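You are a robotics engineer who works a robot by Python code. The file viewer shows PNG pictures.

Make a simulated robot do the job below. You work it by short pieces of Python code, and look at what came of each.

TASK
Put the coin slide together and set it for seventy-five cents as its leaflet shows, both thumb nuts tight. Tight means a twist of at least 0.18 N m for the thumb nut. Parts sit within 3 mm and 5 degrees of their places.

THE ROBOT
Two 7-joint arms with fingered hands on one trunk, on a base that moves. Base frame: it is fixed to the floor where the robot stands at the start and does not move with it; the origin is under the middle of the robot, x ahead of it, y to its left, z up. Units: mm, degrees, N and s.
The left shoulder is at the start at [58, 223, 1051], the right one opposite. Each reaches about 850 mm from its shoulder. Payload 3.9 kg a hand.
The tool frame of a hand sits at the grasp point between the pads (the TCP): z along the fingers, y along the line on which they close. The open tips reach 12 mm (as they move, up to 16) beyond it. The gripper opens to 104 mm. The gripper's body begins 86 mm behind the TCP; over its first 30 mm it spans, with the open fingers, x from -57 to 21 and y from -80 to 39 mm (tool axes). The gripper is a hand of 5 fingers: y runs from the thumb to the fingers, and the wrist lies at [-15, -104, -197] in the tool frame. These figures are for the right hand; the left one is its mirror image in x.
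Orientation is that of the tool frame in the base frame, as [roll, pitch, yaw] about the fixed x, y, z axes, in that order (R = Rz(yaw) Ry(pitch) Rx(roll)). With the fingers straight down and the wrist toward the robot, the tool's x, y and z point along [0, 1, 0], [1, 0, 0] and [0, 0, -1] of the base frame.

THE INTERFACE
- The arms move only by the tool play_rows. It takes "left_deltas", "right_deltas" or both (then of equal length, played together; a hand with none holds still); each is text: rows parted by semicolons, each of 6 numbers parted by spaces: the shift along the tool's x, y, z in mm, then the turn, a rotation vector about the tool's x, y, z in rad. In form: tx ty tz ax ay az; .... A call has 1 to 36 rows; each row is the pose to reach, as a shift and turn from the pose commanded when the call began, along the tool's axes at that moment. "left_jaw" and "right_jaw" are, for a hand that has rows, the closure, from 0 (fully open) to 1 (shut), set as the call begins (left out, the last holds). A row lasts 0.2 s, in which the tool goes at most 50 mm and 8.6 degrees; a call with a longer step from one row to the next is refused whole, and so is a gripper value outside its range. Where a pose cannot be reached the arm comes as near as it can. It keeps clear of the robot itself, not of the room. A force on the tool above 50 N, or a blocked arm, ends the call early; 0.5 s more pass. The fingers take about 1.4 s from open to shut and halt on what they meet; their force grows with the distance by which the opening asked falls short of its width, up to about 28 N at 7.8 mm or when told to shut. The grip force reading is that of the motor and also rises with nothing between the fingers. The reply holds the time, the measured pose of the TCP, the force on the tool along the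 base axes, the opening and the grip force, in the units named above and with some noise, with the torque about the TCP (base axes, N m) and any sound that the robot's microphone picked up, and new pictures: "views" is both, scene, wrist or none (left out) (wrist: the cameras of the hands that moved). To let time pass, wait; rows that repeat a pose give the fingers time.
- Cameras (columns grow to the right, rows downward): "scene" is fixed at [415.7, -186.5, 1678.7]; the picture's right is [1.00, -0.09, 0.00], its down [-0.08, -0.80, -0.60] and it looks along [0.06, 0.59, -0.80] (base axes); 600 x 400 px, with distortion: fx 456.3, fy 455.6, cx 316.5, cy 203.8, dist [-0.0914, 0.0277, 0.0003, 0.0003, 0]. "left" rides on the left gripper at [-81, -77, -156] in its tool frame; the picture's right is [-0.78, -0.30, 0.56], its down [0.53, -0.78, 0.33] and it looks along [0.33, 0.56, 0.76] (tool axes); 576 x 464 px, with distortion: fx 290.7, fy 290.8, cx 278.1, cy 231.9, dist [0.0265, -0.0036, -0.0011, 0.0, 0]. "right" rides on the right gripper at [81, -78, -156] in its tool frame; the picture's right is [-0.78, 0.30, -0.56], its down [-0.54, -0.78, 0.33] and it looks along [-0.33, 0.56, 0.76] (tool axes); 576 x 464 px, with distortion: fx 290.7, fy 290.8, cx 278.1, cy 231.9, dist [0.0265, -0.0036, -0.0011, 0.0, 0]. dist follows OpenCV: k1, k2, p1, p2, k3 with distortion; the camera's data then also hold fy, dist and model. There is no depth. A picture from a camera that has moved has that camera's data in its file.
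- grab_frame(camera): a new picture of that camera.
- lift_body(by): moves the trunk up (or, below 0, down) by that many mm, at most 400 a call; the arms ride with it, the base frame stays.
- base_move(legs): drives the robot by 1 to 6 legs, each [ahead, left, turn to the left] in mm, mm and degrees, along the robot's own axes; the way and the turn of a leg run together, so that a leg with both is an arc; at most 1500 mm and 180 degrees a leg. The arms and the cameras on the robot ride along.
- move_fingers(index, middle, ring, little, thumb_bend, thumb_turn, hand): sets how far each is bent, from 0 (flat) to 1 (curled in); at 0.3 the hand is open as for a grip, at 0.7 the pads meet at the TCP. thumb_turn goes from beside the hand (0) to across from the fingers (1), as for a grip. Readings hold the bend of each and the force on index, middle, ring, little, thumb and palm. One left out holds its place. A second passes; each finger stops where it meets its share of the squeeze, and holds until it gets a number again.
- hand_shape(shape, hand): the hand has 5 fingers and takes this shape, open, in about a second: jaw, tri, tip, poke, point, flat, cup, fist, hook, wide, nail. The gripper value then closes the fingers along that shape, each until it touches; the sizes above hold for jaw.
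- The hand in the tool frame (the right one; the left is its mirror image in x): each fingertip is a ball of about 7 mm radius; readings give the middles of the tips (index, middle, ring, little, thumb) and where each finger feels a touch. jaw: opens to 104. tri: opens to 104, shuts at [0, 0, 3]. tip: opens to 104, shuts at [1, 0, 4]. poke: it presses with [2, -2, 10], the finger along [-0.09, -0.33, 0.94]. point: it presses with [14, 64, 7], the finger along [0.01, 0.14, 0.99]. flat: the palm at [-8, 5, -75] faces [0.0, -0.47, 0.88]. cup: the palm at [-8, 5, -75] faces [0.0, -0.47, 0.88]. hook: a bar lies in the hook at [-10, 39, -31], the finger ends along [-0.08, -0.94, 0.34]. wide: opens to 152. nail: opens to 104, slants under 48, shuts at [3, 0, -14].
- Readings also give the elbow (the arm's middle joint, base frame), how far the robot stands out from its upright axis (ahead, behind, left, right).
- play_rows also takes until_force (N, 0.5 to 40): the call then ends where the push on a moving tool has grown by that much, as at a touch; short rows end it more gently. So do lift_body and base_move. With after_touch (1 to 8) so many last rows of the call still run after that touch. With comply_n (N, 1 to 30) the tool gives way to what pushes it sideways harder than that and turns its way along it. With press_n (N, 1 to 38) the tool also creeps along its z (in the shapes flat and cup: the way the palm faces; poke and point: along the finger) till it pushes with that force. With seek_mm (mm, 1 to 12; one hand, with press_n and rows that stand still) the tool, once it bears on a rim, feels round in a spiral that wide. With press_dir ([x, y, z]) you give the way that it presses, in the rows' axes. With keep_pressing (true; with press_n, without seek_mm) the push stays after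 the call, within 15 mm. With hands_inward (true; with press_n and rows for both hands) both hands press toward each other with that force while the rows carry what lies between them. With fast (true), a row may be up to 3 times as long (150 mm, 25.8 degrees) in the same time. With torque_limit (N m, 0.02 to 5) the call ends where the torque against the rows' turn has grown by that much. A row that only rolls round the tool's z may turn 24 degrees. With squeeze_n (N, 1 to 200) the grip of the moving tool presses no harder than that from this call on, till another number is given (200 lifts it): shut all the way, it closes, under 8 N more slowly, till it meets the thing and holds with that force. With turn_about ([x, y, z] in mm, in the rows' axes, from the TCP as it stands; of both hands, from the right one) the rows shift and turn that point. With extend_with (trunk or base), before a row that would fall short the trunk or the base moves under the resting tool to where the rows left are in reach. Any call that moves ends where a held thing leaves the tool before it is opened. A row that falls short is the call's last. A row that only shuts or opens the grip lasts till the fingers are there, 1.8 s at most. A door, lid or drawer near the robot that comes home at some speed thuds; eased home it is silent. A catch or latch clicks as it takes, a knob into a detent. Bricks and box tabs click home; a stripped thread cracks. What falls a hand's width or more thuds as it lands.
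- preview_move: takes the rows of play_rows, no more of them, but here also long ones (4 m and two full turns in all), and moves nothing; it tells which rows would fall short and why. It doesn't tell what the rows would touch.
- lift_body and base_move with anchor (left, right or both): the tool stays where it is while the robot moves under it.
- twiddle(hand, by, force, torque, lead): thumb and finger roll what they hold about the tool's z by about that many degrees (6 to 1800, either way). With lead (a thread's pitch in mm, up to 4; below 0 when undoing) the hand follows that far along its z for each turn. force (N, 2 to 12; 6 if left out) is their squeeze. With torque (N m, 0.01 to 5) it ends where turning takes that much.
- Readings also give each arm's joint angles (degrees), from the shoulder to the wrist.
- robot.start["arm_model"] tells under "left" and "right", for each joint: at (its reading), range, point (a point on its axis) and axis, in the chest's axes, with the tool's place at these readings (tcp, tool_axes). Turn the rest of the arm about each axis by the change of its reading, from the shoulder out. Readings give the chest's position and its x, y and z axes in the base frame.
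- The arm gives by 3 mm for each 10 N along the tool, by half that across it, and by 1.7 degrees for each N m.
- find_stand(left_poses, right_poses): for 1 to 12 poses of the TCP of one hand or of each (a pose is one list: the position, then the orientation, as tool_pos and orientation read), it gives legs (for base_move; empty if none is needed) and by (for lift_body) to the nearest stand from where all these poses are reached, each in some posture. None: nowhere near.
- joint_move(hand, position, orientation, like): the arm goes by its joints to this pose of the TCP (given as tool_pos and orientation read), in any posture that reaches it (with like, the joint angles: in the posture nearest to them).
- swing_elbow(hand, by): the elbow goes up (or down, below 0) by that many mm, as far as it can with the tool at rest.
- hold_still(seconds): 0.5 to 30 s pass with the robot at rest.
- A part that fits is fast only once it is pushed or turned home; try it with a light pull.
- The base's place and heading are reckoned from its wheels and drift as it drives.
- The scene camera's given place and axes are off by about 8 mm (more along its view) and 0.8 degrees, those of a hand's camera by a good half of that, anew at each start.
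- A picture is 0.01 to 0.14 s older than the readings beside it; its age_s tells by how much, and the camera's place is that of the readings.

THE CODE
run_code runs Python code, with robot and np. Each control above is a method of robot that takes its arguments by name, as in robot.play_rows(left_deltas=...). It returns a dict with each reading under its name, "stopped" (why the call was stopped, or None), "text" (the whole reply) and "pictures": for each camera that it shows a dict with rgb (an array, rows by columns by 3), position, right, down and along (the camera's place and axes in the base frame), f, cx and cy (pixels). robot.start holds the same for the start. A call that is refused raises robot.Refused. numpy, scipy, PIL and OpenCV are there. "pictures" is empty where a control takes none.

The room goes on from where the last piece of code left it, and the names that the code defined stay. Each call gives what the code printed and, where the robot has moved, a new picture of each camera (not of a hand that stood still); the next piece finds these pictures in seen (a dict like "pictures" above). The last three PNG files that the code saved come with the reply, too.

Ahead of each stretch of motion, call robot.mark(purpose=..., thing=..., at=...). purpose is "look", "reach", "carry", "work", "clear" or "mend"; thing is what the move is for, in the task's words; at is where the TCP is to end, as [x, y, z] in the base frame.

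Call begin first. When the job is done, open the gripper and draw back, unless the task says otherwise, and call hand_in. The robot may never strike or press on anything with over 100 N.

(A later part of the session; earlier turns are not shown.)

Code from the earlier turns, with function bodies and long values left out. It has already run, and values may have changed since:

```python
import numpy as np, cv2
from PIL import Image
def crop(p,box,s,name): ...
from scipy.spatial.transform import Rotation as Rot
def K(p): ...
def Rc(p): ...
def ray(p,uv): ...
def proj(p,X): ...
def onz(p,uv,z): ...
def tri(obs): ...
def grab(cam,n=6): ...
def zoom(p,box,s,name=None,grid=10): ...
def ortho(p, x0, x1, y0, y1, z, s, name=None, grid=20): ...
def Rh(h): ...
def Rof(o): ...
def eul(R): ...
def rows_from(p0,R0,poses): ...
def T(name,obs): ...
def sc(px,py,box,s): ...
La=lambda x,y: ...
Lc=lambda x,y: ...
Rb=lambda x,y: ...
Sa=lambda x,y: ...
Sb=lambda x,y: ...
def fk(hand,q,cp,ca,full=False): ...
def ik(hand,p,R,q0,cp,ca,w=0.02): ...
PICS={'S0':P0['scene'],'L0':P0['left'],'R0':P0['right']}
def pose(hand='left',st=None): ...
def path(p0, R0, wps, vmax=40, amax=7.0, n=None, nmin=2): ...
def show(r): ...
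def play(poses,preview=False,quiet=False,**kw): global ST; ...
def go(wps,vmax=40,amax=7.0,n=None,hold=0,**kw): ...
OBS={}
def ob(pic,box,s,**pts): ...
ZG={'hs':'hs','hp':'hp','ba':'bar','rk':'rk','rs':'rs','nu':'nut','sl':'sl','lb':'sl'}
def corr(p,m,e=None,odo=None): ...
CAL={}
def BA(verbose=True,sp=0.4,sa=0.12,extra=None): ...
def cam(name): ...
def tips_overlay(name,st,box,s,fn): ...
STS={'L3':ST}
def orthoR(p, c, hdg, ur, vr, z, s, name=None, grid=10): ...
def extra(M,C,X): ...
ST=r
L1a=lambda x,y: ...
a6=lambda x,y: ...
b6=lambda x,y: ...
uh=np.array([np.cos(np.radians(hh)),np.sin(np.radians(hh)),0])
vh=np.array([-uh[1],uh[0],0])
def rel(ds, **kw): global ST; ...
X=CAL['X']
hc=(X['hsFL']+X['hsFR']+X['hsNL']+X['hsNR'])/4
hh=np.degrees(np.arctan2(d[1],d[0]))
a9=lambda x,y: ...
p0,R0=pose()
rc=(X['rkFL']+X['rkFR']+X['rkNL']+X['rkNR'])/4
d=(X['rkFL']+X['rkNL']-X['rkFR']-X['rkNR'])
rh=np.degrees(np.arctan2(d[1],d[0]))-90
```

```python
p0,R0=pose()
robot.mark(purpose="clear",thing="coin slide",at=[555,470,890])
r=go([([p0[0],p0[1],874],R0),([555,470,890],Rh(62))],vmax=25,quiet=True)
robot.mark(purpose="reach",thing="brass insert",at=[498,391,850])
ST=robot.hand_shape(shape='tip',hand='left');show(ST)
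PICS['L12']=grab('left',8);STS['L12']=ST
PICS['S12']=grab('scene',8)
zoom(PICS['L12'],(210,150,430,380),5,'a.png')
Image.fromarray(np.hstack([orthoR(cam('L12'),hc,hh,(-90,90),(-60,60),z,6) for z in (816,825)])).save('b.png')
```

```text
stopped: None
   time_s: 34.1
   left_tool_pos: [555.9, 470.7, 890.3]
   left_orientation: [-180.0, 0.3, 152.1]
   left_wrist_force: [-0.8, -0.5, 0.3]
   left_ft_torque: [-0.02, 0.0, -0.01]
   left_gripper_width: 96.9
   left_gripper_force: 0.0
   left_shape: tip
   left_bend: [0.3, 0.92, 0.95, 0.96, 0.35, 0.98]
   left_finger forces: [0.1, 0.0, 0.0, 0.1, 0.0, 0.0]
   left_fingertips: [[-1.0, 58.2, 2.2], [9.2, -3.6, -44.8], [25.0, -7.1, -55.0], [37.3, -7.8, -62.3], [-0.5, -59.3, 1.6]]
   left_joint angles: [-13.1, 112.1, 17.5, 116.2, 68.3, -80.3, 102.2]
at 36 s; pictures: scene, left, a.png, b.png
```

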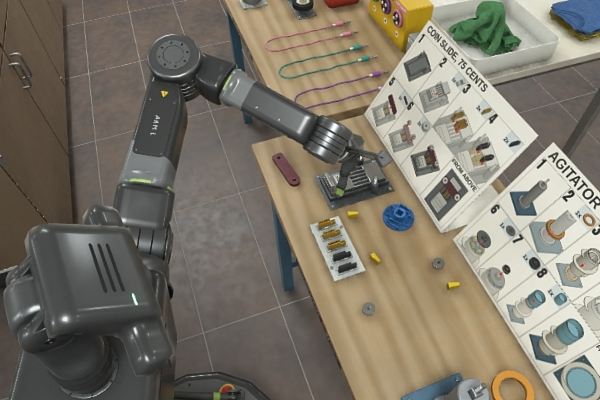

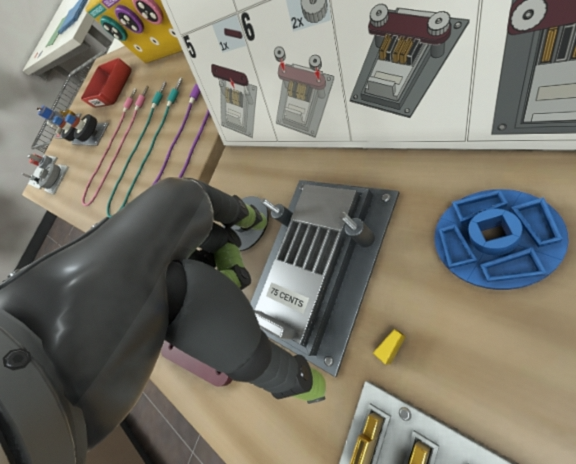

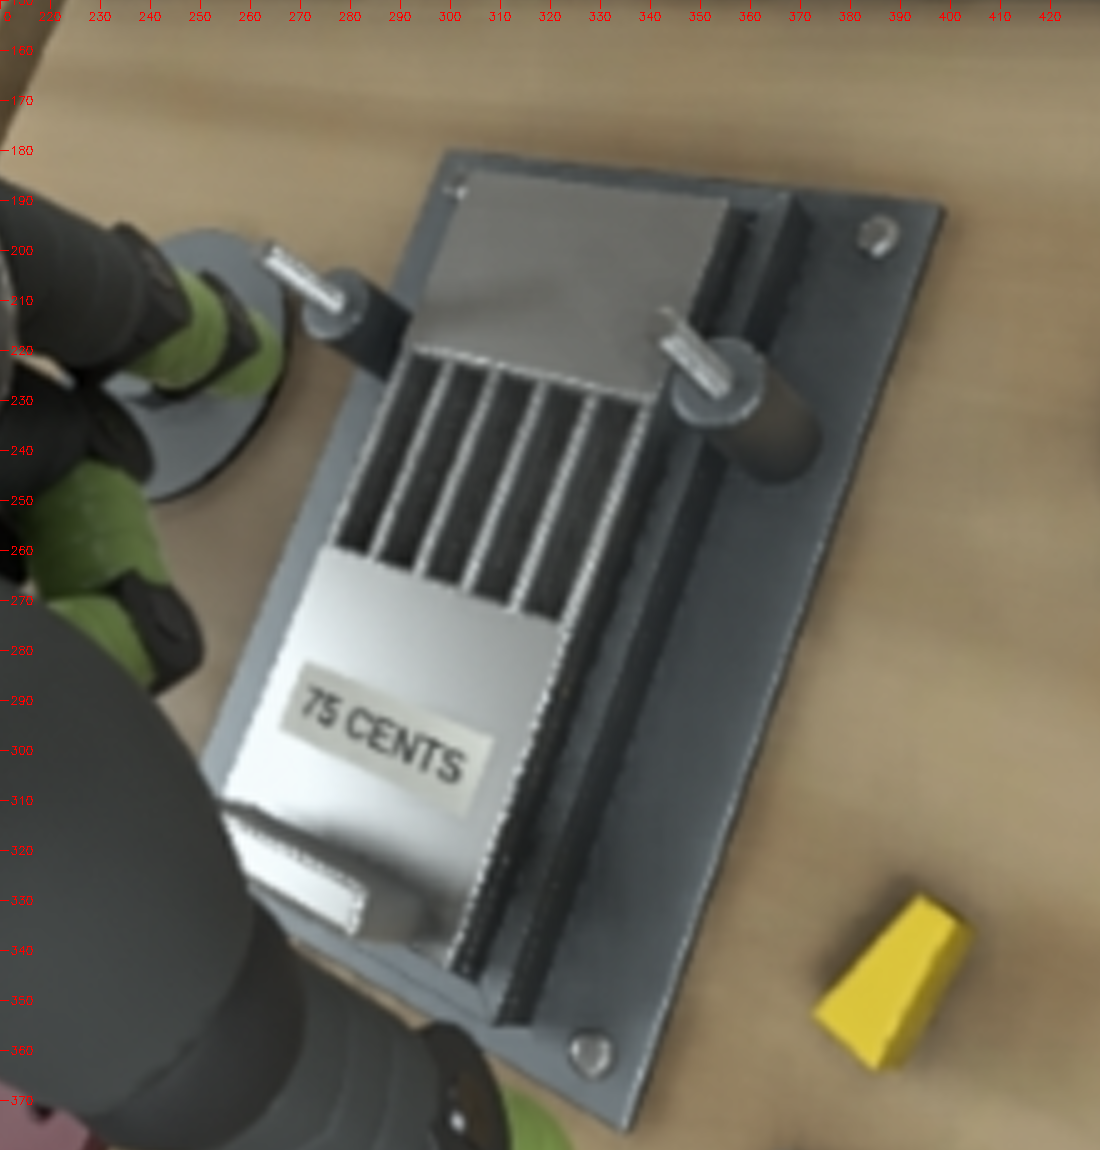

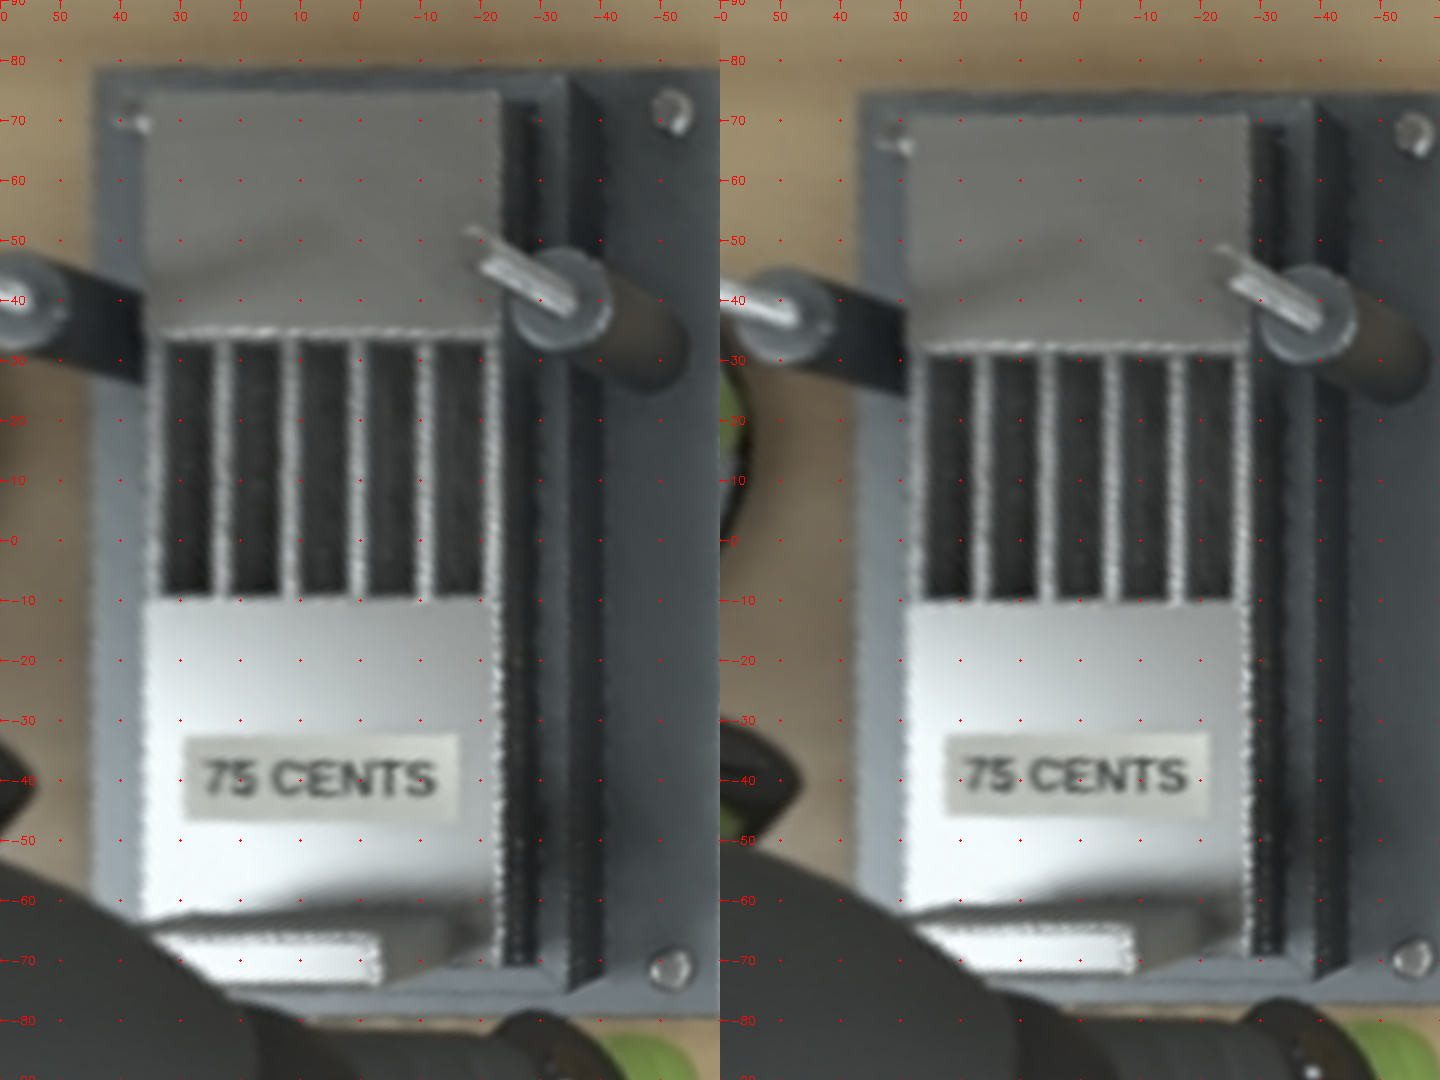

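```python
ob('L12',(210,150),5,hsFR=(877,235),hsNR=(591,1055),hpFL=(447,149),hpFR=(947,207),hpNR=(628,1133),rmoNR=(497,1025),s2FR=(729,200),s2NR=(449,963),s2FL=(473,172),stL=(272,255),stR=(667,321),ptR=(718,381),ptL=(334,305))
ob('L11',(220,170),5,hsFL=(731,63),hsFR=(1153,663),rmoFR=(1078,536),rmiFR=(1005,519),rmiFL=(738,123),s2FR=(968,490),s2FL=(709,111),stL=(314,89),stR=(606,736),ptR=(708,759),ptL=(416,172))
OBS[('L12','rkFL')]=(365.6,380.6);OBS[('L12','rsL')]=(404.8,413.8)
ZG['s2']='s2';ZG['pt']='pt'
BA(extra=extra,sp=0.5,sa=0.18)
X=CAL['X'];C=CAL['C']
hc=(X['hsFL']+X['hsFR']+X['hsNL']+X['hsNR'])/4
d=(X['hsFL']+X['hsFR']-X['hsNL']-X['hsNR']); hh=np.degrees(np.arctan2(d[1],d[0])); print(hc,hh)
Zh=Rot.from_euler('z',-hh,degrees=True)
for n in X:
    if n[:2] in('rm','st','s2','pt'): print(n,np.round(Zh.apply(X[n]-hc),1))
def intool(name,uv,axis,val):
    p=corr(PICS[name],CAL['M']['L']);p0,R0=pose('left',STS[name])
    o=R0.T@(p['position']-p0);d=R0.T@ray(p,[uv])[0]; return o+d*(val-o[axis])/d[axis]
for uv in ((245,278),(250.5,281),(240,243),(233,243)): print(uv,np.round(intool('L12',uv,0,3),1),np.round(intool('L12',uv,0,9),1))
zoom(PICS['L12'],(340,0,576,150),5,'a.png')
zoom(PICS['L12'],(330,365,480,464),7,'b.png')
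```

```text
S [-2.23 -3.7  11.57  0.42 -0.43 -0.13] sd [3.46 3.5  2.29 0.18 0.19 0.16]
L [ 0.35  0.77 -2.24 -0.38  0.02  0.09] sd [0.59 0.56 0.69 0.13 0.12 0.12]
R [-2.27 -1.29  5.01  0.12 -0.03  0.01] sd [1.88 1.69 1.35 0.2  0.23 0.18]
odo [ 1.03 -0.04  0.02]
L0 rms 0.43 [-0.08 -0.26 -0.18  0.06 -0.02  0.06] [('lbD', array([-1.3,  0.2])), ('slTR', array([ 0.8, -0.7])), ('stL', array([-1.2, -0.3])), ('stR', array([-0.5, -1.3]))]
L1 rms 0.18 [-0.15 -0.14 -0.17 -0.04 -0.06  0.02] []
L11 rms 0.18 [-0.01 -0.54  0.01  0.04 -0.19  0.02] []
L12 rms 0.55 [-0.35  0.46  0.02  0.11  0.09  0.04] [('stL', array([-1.7, -0.3])), ('stR', array([-1. ,  1.5]))]
L2 rms 0.18 [-0.21 -0.02 -0.6  -0.11  0.07  0.03] []
L3 rms 0.19 [ 0.32 -0.07  0.24 -0.09 -0.08  0.06] []
L4 rms 0.16 [-0.1   0.4   0.26  0.16 -0.   -0.1 ] []
L6 rms 0.22 [ 0.23  0.34  0.11  0.1   0.09 -0.07] []
L9 rms 0.21 [ 0.51  0.43  0.13 -0.03  0.04 -0.01] []
R0 rms 0.24 [-0.08 -0.05 -0.13 -0.01  0.08 -0.03] []
R1 rms 0.23 [ 0.02  0.02  0.25  0.04 -0.08  0.03] []
S0 rms 0.29 [-0. -0.  0.  0.  0.  0.] []
barL [400.6 606.  810.3]
barR [434.3 530.3 810.3]
bsA [703.   23.3 808.1]
bsB [604.2  -3.5 808.1]
hpFL [644.6 586.8 802.8]
hpFR [673.9 479.6 802.8]
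hpNL [484.  542.7 802.8]
hpNR [513.  436.1 802.8]
hsFL [638.9 576.4 804.9]
hsFR [663.5 485.9 804.9]
hsNL [494.4 537.8 804.9]
hsNR [519.1 446.7 804.9]
lbA [672.8 154.4 811.9]
lbB [686.1 110.1 811.9]
lbC [661.  146.9 811.9]
lbD [698.  117.8 811.9]
nutF [725.7 268.4 814.6]
nutN [559.  180.9 814.6]
ptL [600.6 561.2 833.1]
ptR [623.2 480.2 833.1]
rkFL [528.5 416.  805.5]
rkFR [567.9 269.7 805.5]
rkNL [458.8 397.1 805.5]
rkNR [499.1 251.1 805.5]
rmiFL [639.9 559.6 816.5]
rmiFR [655.5 501.1 816.5]
rmoFR [661.6 497.8 816.5]
rmoNR [514.2 458.1 816.5]
rsL [530.6 384.7 807.3]
rsR [496.6 282.6 807.3]
s2FL [638.3 557.9 824.7]
s2FR [653.6 503.  824.7]
s2NR [519.  467.3 824.7]
slTL [572.3  94.6 811.9]
slTR [604.   48.1 811.9]
stL [600.5 560.9 858. ]
stR [622.3 479.8 858. ]
{'bar': 2.0, 'bs': 1.17, 'hp': 0.81, 'hs': 0.8, 'nut': 0.75, 'pt': 0.89, 'rim': 0.81, 'rk': 0.76, 'rs': 0.82, 's2': 0.98, 'sl': 0.5, 'st': 0.78}
[578.95796824 511.68759475 804.90256751] 15.051133495502912
ptL [33.8 42.2 28.1]
ptR [ 34.5 -41.9  28.1]
rmiFL [71.3 30.4 11.6]
rmiFR [ 71.2 -30.1  11.6]
rmoFR [ 76.2 -34.9  11.6]
rmoNR [-76.4 -35.   11.6]
s2FL [69.3 29.2 19.8]
s2FR [ 69.9 -27.7  19.8]
s2NR [-69.5 -27.3  19.8]
stL [33.6 41.9 53.1]
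stR [ 33.6 -42.   53.1]
(245, 278) [  3.    2.7 -27.8] [  9.    8.3 -18.9]
(250.5, 281) [  3.    1.8 -23. ] [  9.    7.4 -13.7]
(240, 243) [  3.   30.6 -22.8] [  9.   38.2 -13.5]
(233, 243) [  3.   27.6 -30.6] [  9.   35.  -21.8]
at 36 s; pictures: a.png, b.png
```

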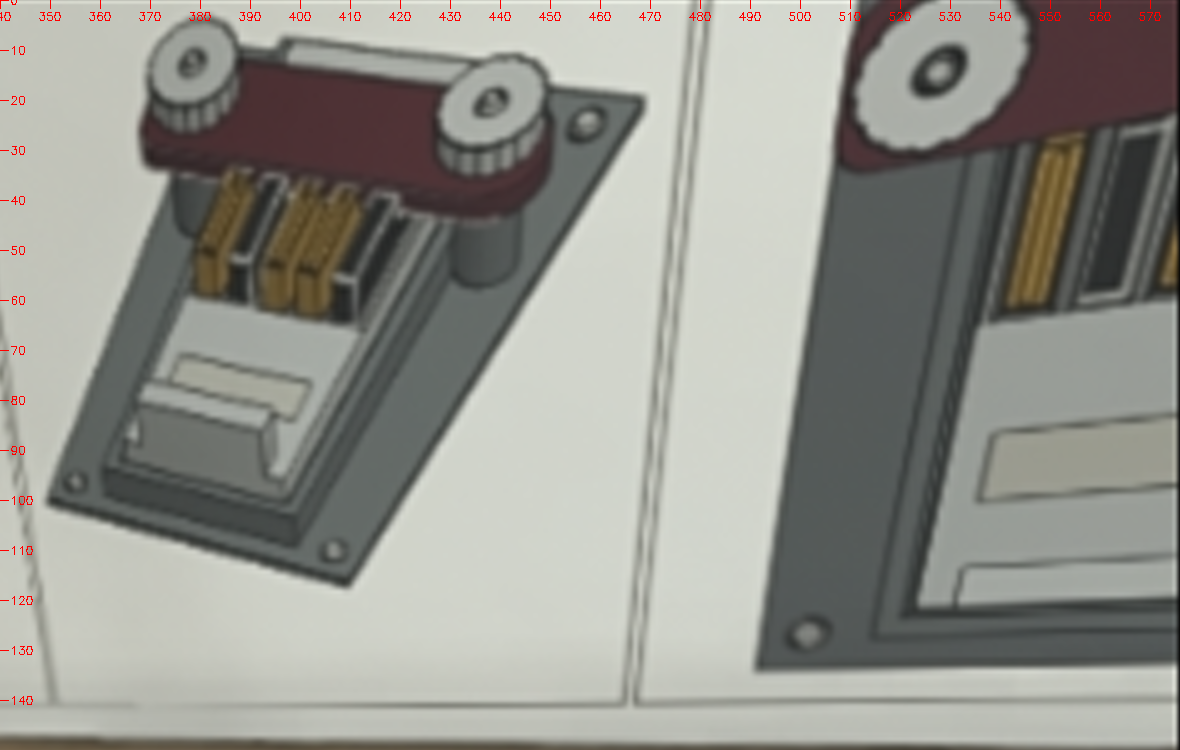

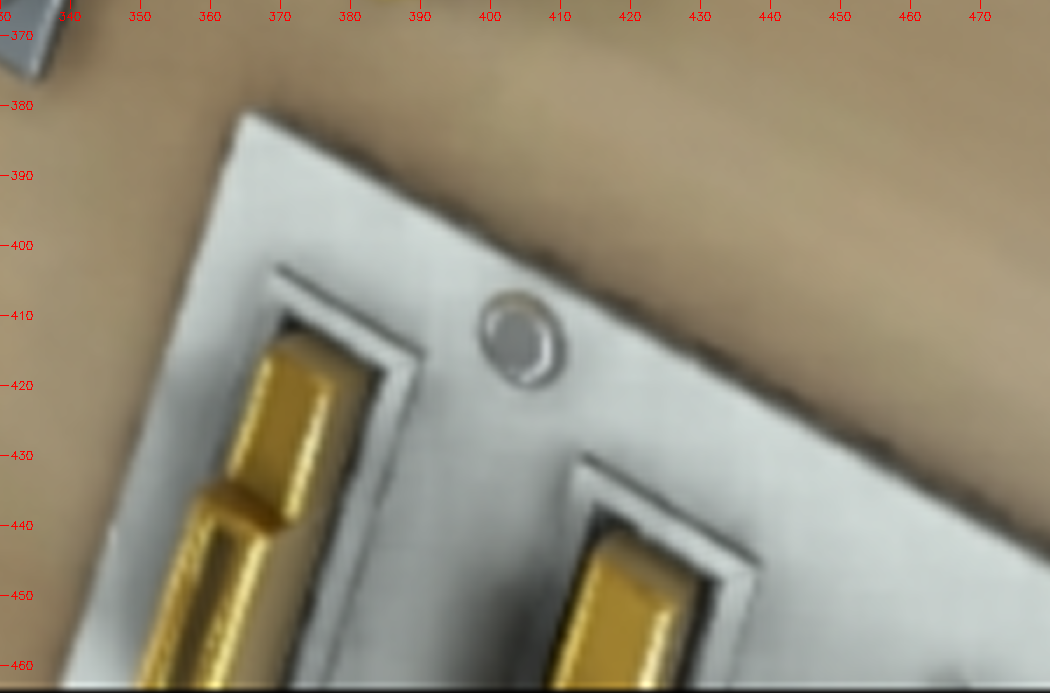

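```python
rc=(X['rkFL']+X['rkFR']+X['rkNL']+X['rkNR'])/4
d=(X['rkFL']+X['rkNL']-X['rkFR']-X['rkNR']); rh=np.degrees(np.arctan2(d[1],d[0]))-90; print(rc,rh)
ur=np.array([np.cos(np.radians(rh)),np.sin(np.radians(rh)),0]);vr=np.array([-ur[1],ur[0],0])
uh=np.array([np.cos(np.radians(hh)),np.sin(np.radians(hh)),0]);vh=np.array([-uh[1],uh[0],0])
t=rc+60.3*vr; t[2]=845
robot.mark(purpose="reach",thing="brass insert",at=[float(v) for v in t])
r=go([([t[0]+6,t[1]+8,865],Rh(22)),(t,Rh(rh))],vmax=25,hold=2,left_jaw=0.42)
print(t)
PICS['L13']=grab('left',8);STS['L13']=ST
tips_overlay('L13',ST,(220,170,460,400),5,'a.png')
Image.fromarray(np.vstack([orthoR(cam('L13'),rc,rh,(-32,32),(-80,80),z,7) for z in (819,826)])).save('b.png')
```

```text
[513.59695695 333.4879494  805.49280645] 15.25557552509747
stopped: None
   time_s: 38.7
   left_tool_pos: [497.9, 391.7, 845.2]
   left_orientation: [-180.0, 0.1, 105.3]
   left_wrist_force: [0.7, -0.1, 0.8]
   left_mean force: [-0.3, -0.09, 0.2]
   left_ft_torque: [0.01, 0.0, 0.04]
   left_gripper_width: 59.2
   left_gripper_force: 0.0
   left_shape: tip
   left_bend: [0.47, 0.93, 0.95, 0.96, 0.48, 1.0]
   left_finger forces: [0.0, 0.0, 0.0, 0.0, 0.1, 0.0]
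   left_fingertips: [[-0.3, 36.4, 3.6], [9.5, -3.3, -46.8], [25.0, -7.1, -55.0], [35.5, -8.8, -62.6], [0.0, -38.0, 3.3]]
   left_joint angles: [-4.2, 67.2, 25.2, 135.9, 52.9, -87.8, 46.5]
   left joints allow a turn about the tool's z of: [220.0, -40.0]
[497.73051354 391.66308132 845.        ]
at 39 s; pictures: scene, left, a.png, b.png
```

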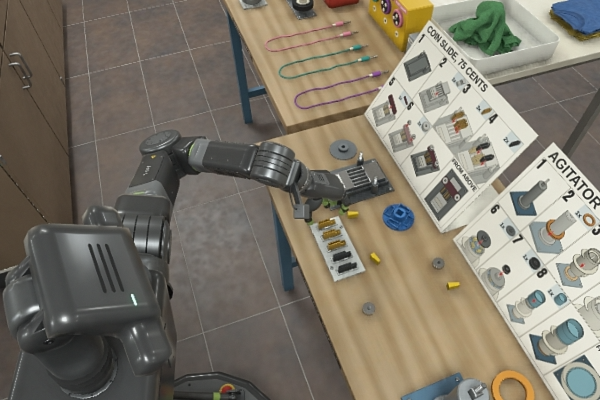

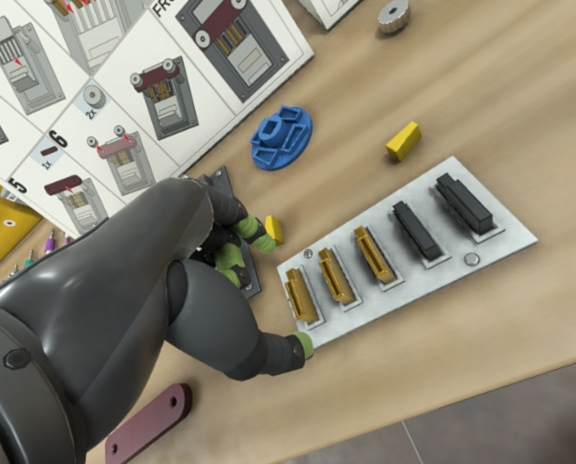

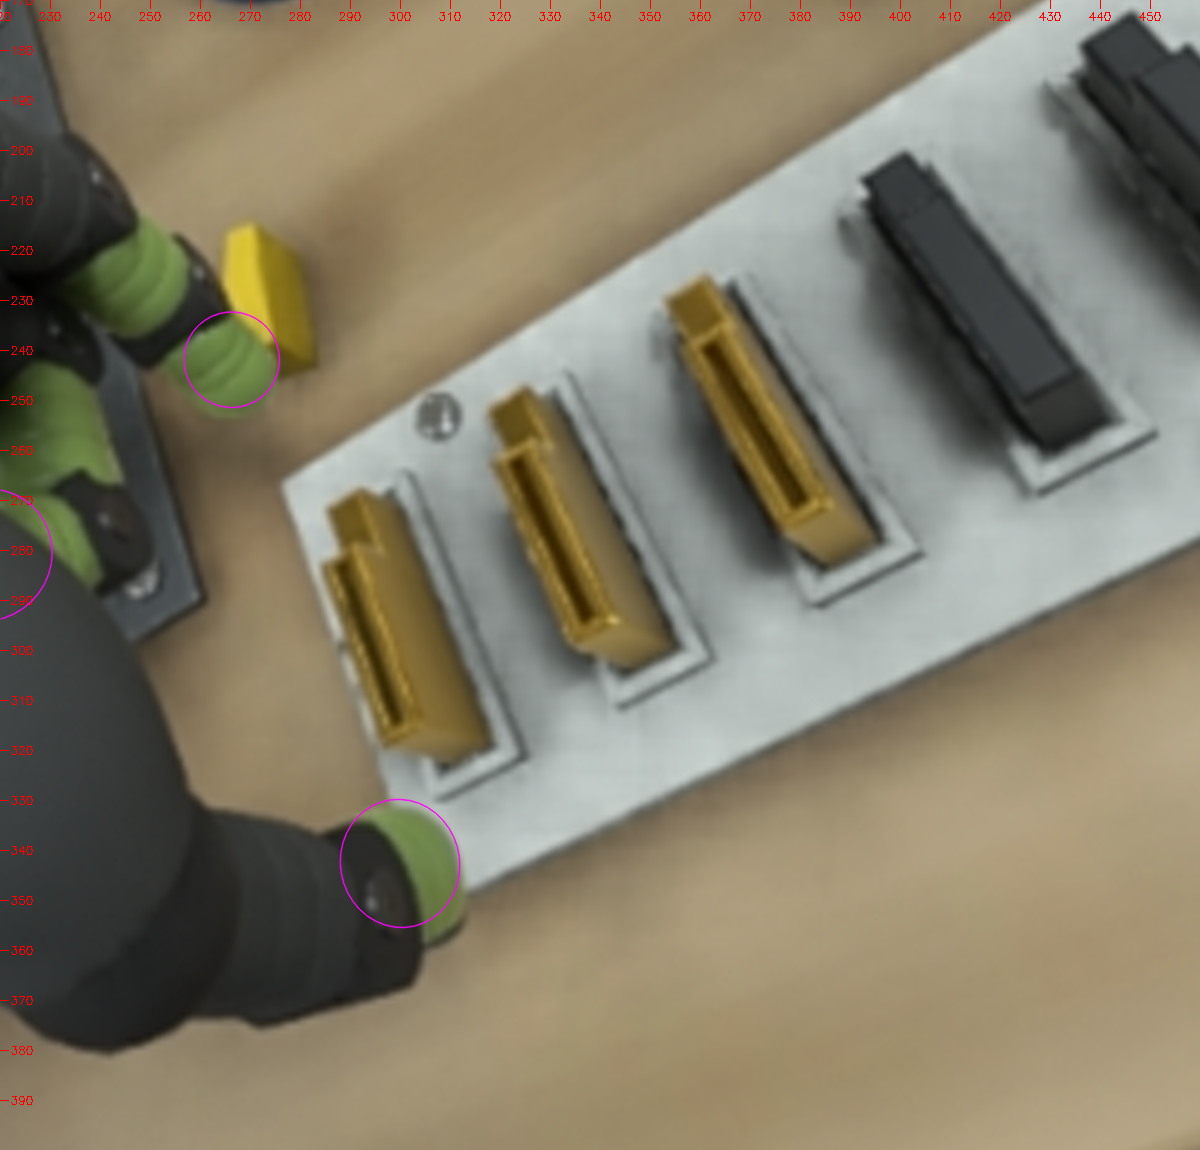

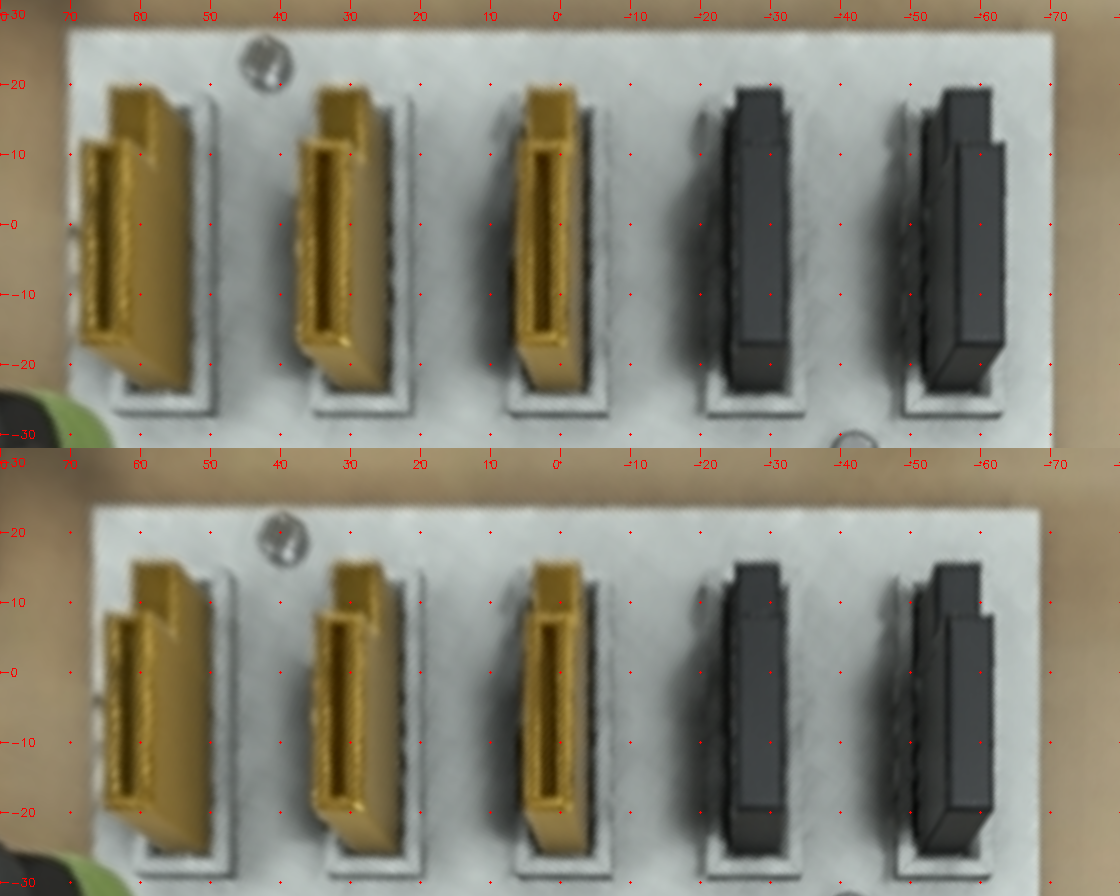

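```python
p0,R0=pose()
t=p0+1.0*vr-0.3*ur; t[2]=820.3
robot.mark(purpose="reach",thing="brass insert",at=[float(v) for v in t])
r=go([(t,R0)],vmax=8,hold=1,left_jaw=0.49,quiet=True)
print(t,pose()[0],r['left_wrist_force'])
PICS['L14']=grab('left',8);STS['L14']=ST
tips_overlay('L14',ST,(230,200,400,380),6,'a.png')
Image.fromarray(np.vstack([orthoR(cam('L14'),rc,rh,(-32,32),(-80,80),z,7) for z in (818,825.6)])).save('b.png')
print(Rot.from_euler('z',-rh,degrees=True).apply(pose()[0]-rc), r['left_fingertips'])
```

```text
[497.34744639 392.58582419 820.3       ] [497.3 391.6 820.3] [0.7, 0.6, 0.0]
[-0.43194126 60.35242048 14.80719355] [[0.4, 34.0, 4.3], [9.5, -3.3, -46.8], [25.0, -7.1, -55.0], [36.8, -8.4, -61.5], [-0.3, -33.8, 3.3]]
at 40 s; pictures: scene, left, a.png, b.png
```

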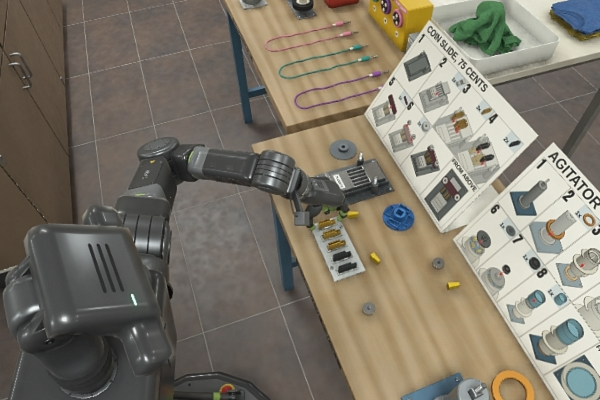

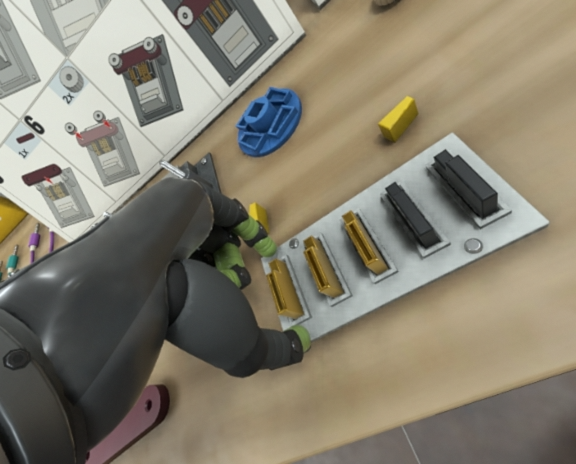

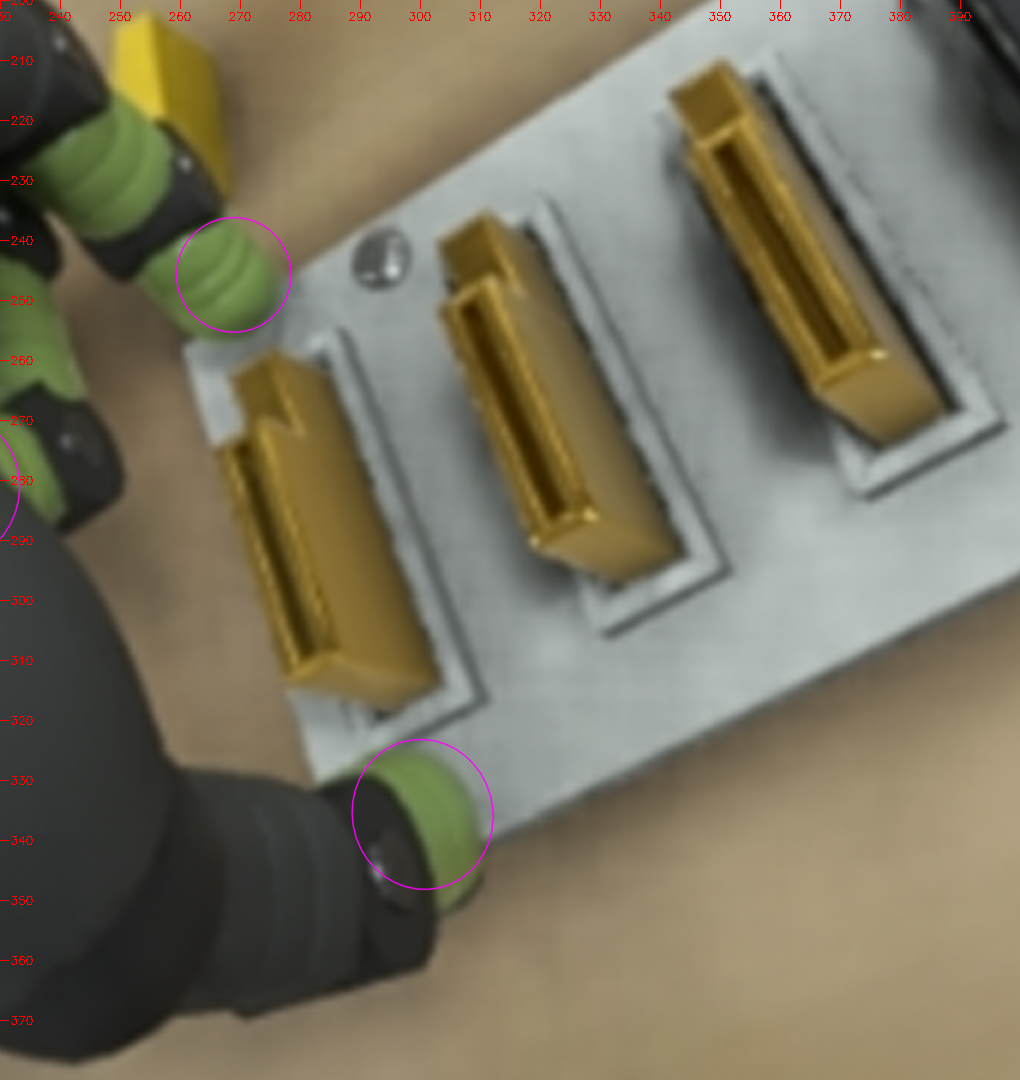

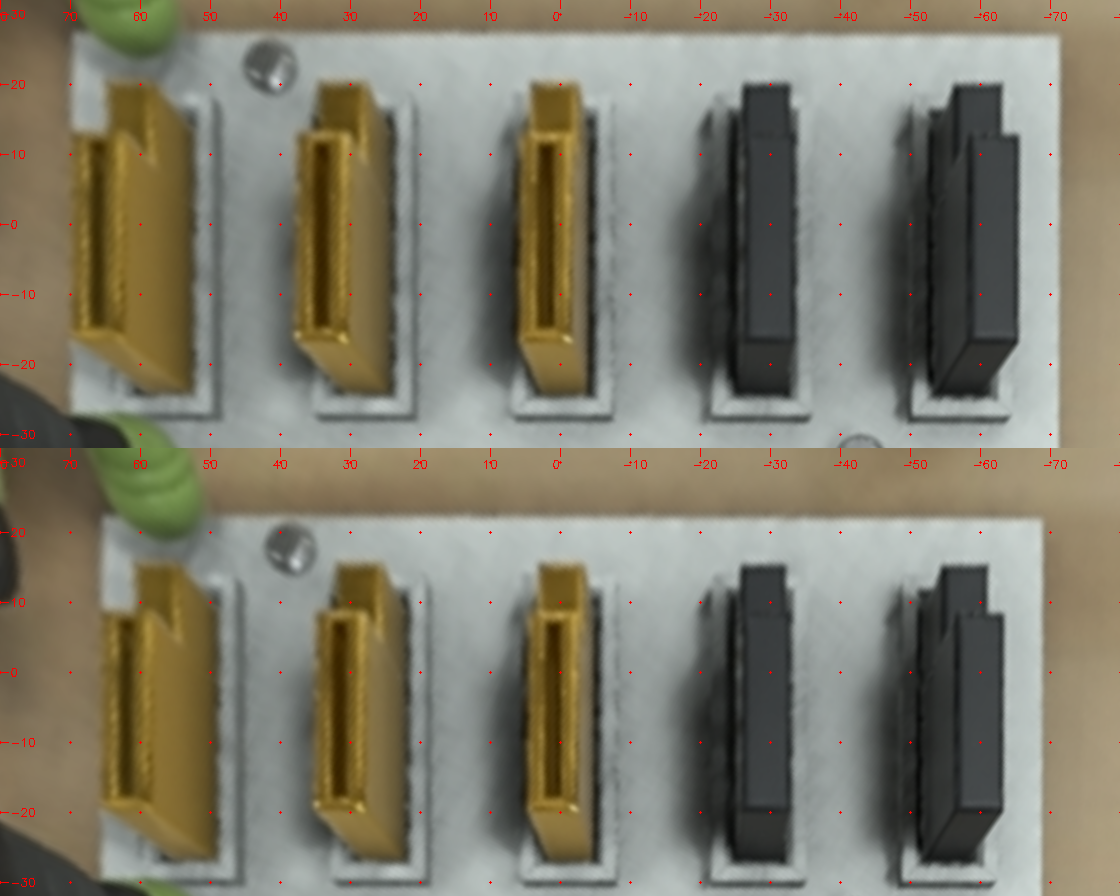

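```python
r=rel([0.3*vr+0.3*ur],left_jaw=1.0,squeeze_n=8)
PICS['L15']=grab('left',8);STS['L15']=ST
tips_overlay('L15',ST,(230,200,400,380),6,'a.png')
```

```text
stopped: None
   time_s: 41.7
   left_tool_pos: [497.6, 392.8, 819.4]
   left_orientation: [-180.0, 0.1, 105.4]
   left_wrist_force: [1.2, 0.9, 1.1]
   left_ft_torque: [0.05, -0.06, 0.01]
   left_gripper_width: 32.7
   left_gripper_force: 8.5
   left_shape: tip
   left_bend: [0.57, 0.96, 0.98, 0.99, 0.56, 1.0]
   left_finger forces: [8.6, 0.0, 0.1, 0.0, 6.9, 0.1]
   left_fingertips: [[-0.8, 23.0, 5.0], [9.2, -3.5, -52.3], [25.5, -6.8, -60.1], [36.0, -8.3, -66.0], [-0.1, -26.6, 3.3]]
   left_touch: [[-0.2, 19.4, 4.5], -, -, -, [0.2, -21.1, 3.5]]
   left_joint angles: [-6.7, 64.6, 23.6, 135.4, 48.8, -85.2, 45.4]
   left joints allow a turn about the tool's z of: [220.0, -40.0]
at 42 s; pictures: scene, left, a.png
```

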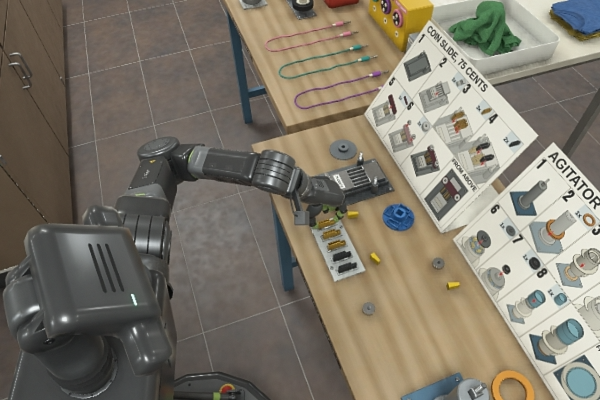

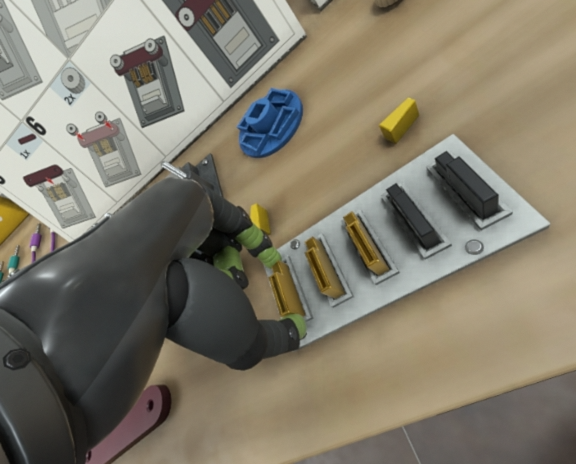

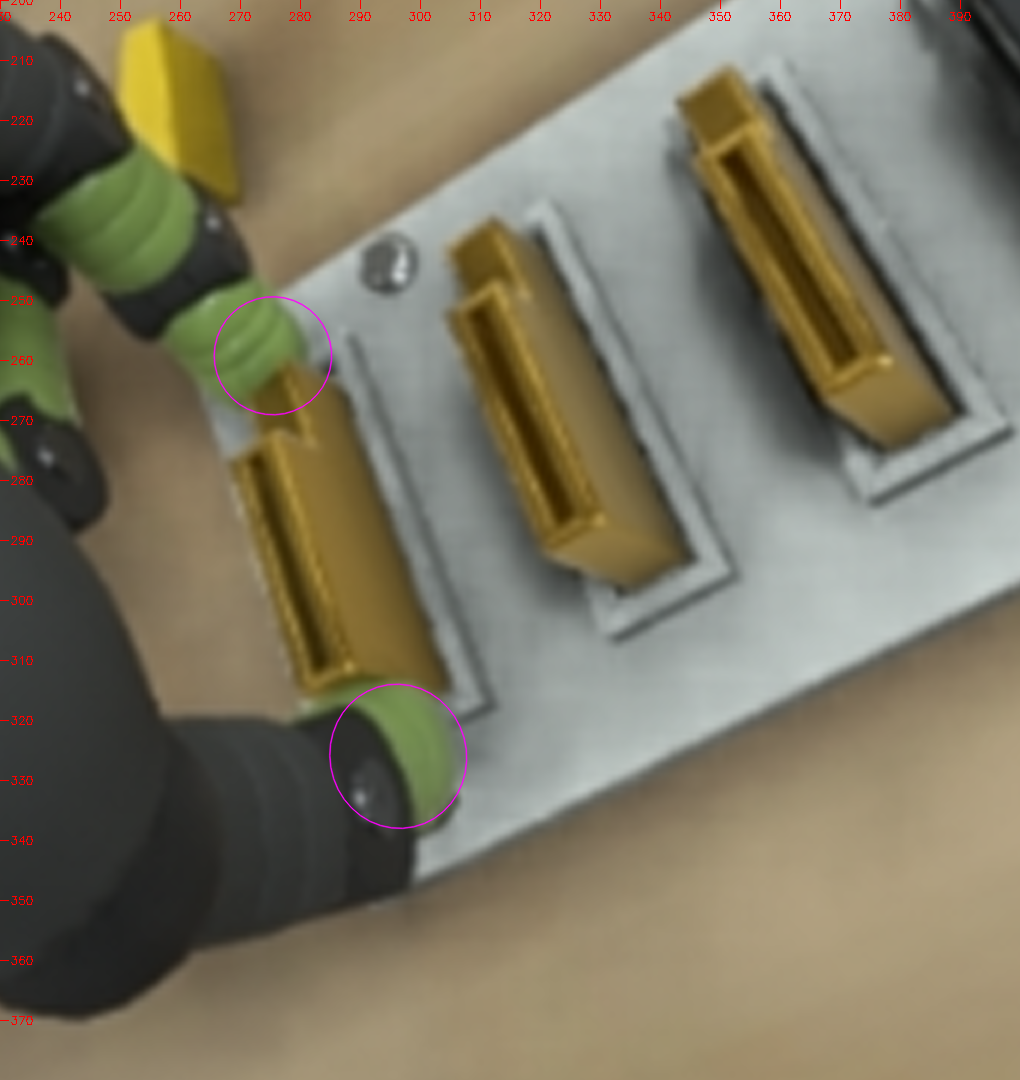

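```python
sc_=(X['s2FL']+X['s2FR'])/2-69.9*uh; print(Zh.apply(sc_-hc))
SV=0.5; SU=0.0
def slot(i,z): 
    p=hc+(SU+10.8)*uh+(SV+(3-i)*10.65)*vh; p=p.copy(); p[2]=z; return p
p0,R0=pose()
t=slot(1,850)+0.8*uh
robot.mark(purpose="carry",thing="brass insert",at=[float(v) for v in t])
ps=[(p0+[0,0,2],R0),(p0+[0,0,7],R0)]+path(p0+[0,0,7],R0,[(p0+[3,4,35],R0),((p0+t)/2*[1,1,0]+[0,0,872],Rh(hh)),(t+[-3,-4,14],Rh(hh)),(t,Rh(hh))],vmax=24)
r=play(ps+[ps[-1]]*2)
print(t)
PICS['L16']=grab('left',8);STS['L16']=ST
zoom(PICS['L16'],(230,190,400,380),6,'a.png')
Image.fromarray(orthoR(cam('L16'),hc,hh,(-50,80),(-60,50),824.7,8)).save('b.png')
```

```text
[-0.31169422  0.73825027 19.77554614]
stopped: None
   time_s: 44.9
   left_tool_pos: [585.7, 537.3, 849.2]
   left_orientation: [-179.8, 0.2, 104.9]
   left_wrist_force: [-0.2, -0.1, -0.5]
   left_mean force: [0.04, -0.14, 0.08]
   left_ft_torque: [0.01, -0.01, 0.01]
   left_gripper_width: 32.4
   left_gripper_force: 8.4
   left_shape: tip
   left_bend: [0.57, 1.0, 1.0, 1.0, 0.56, 1.0]
   left_finger forces: [8.0, 0.1, 0.0, 0.0, 7.9, 0.0]
   left_fingertips: [[-0.2, 22.9, 4.5], [8.3, -2.6, -59.6], [25.9, -4.5, -65.4], [37.4, -4.7, -70.4], [-0.1, -26.6, 3.3]]
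   left_touch: [[-0.3, 19.4, 3.5], -, -, -, [-0.1, -20.9, 3.4]]
   left_joint angles: [7.3, 79.4, 11.8, 100.2, 66.6, -67.0, 24.5]
   left joints allow a turn about the tool's z of: [110.0, -70.0]
[584.49897859 535.75203333 850.        ]
at 45 s; pictures: scene, left, a.png, b.png
```

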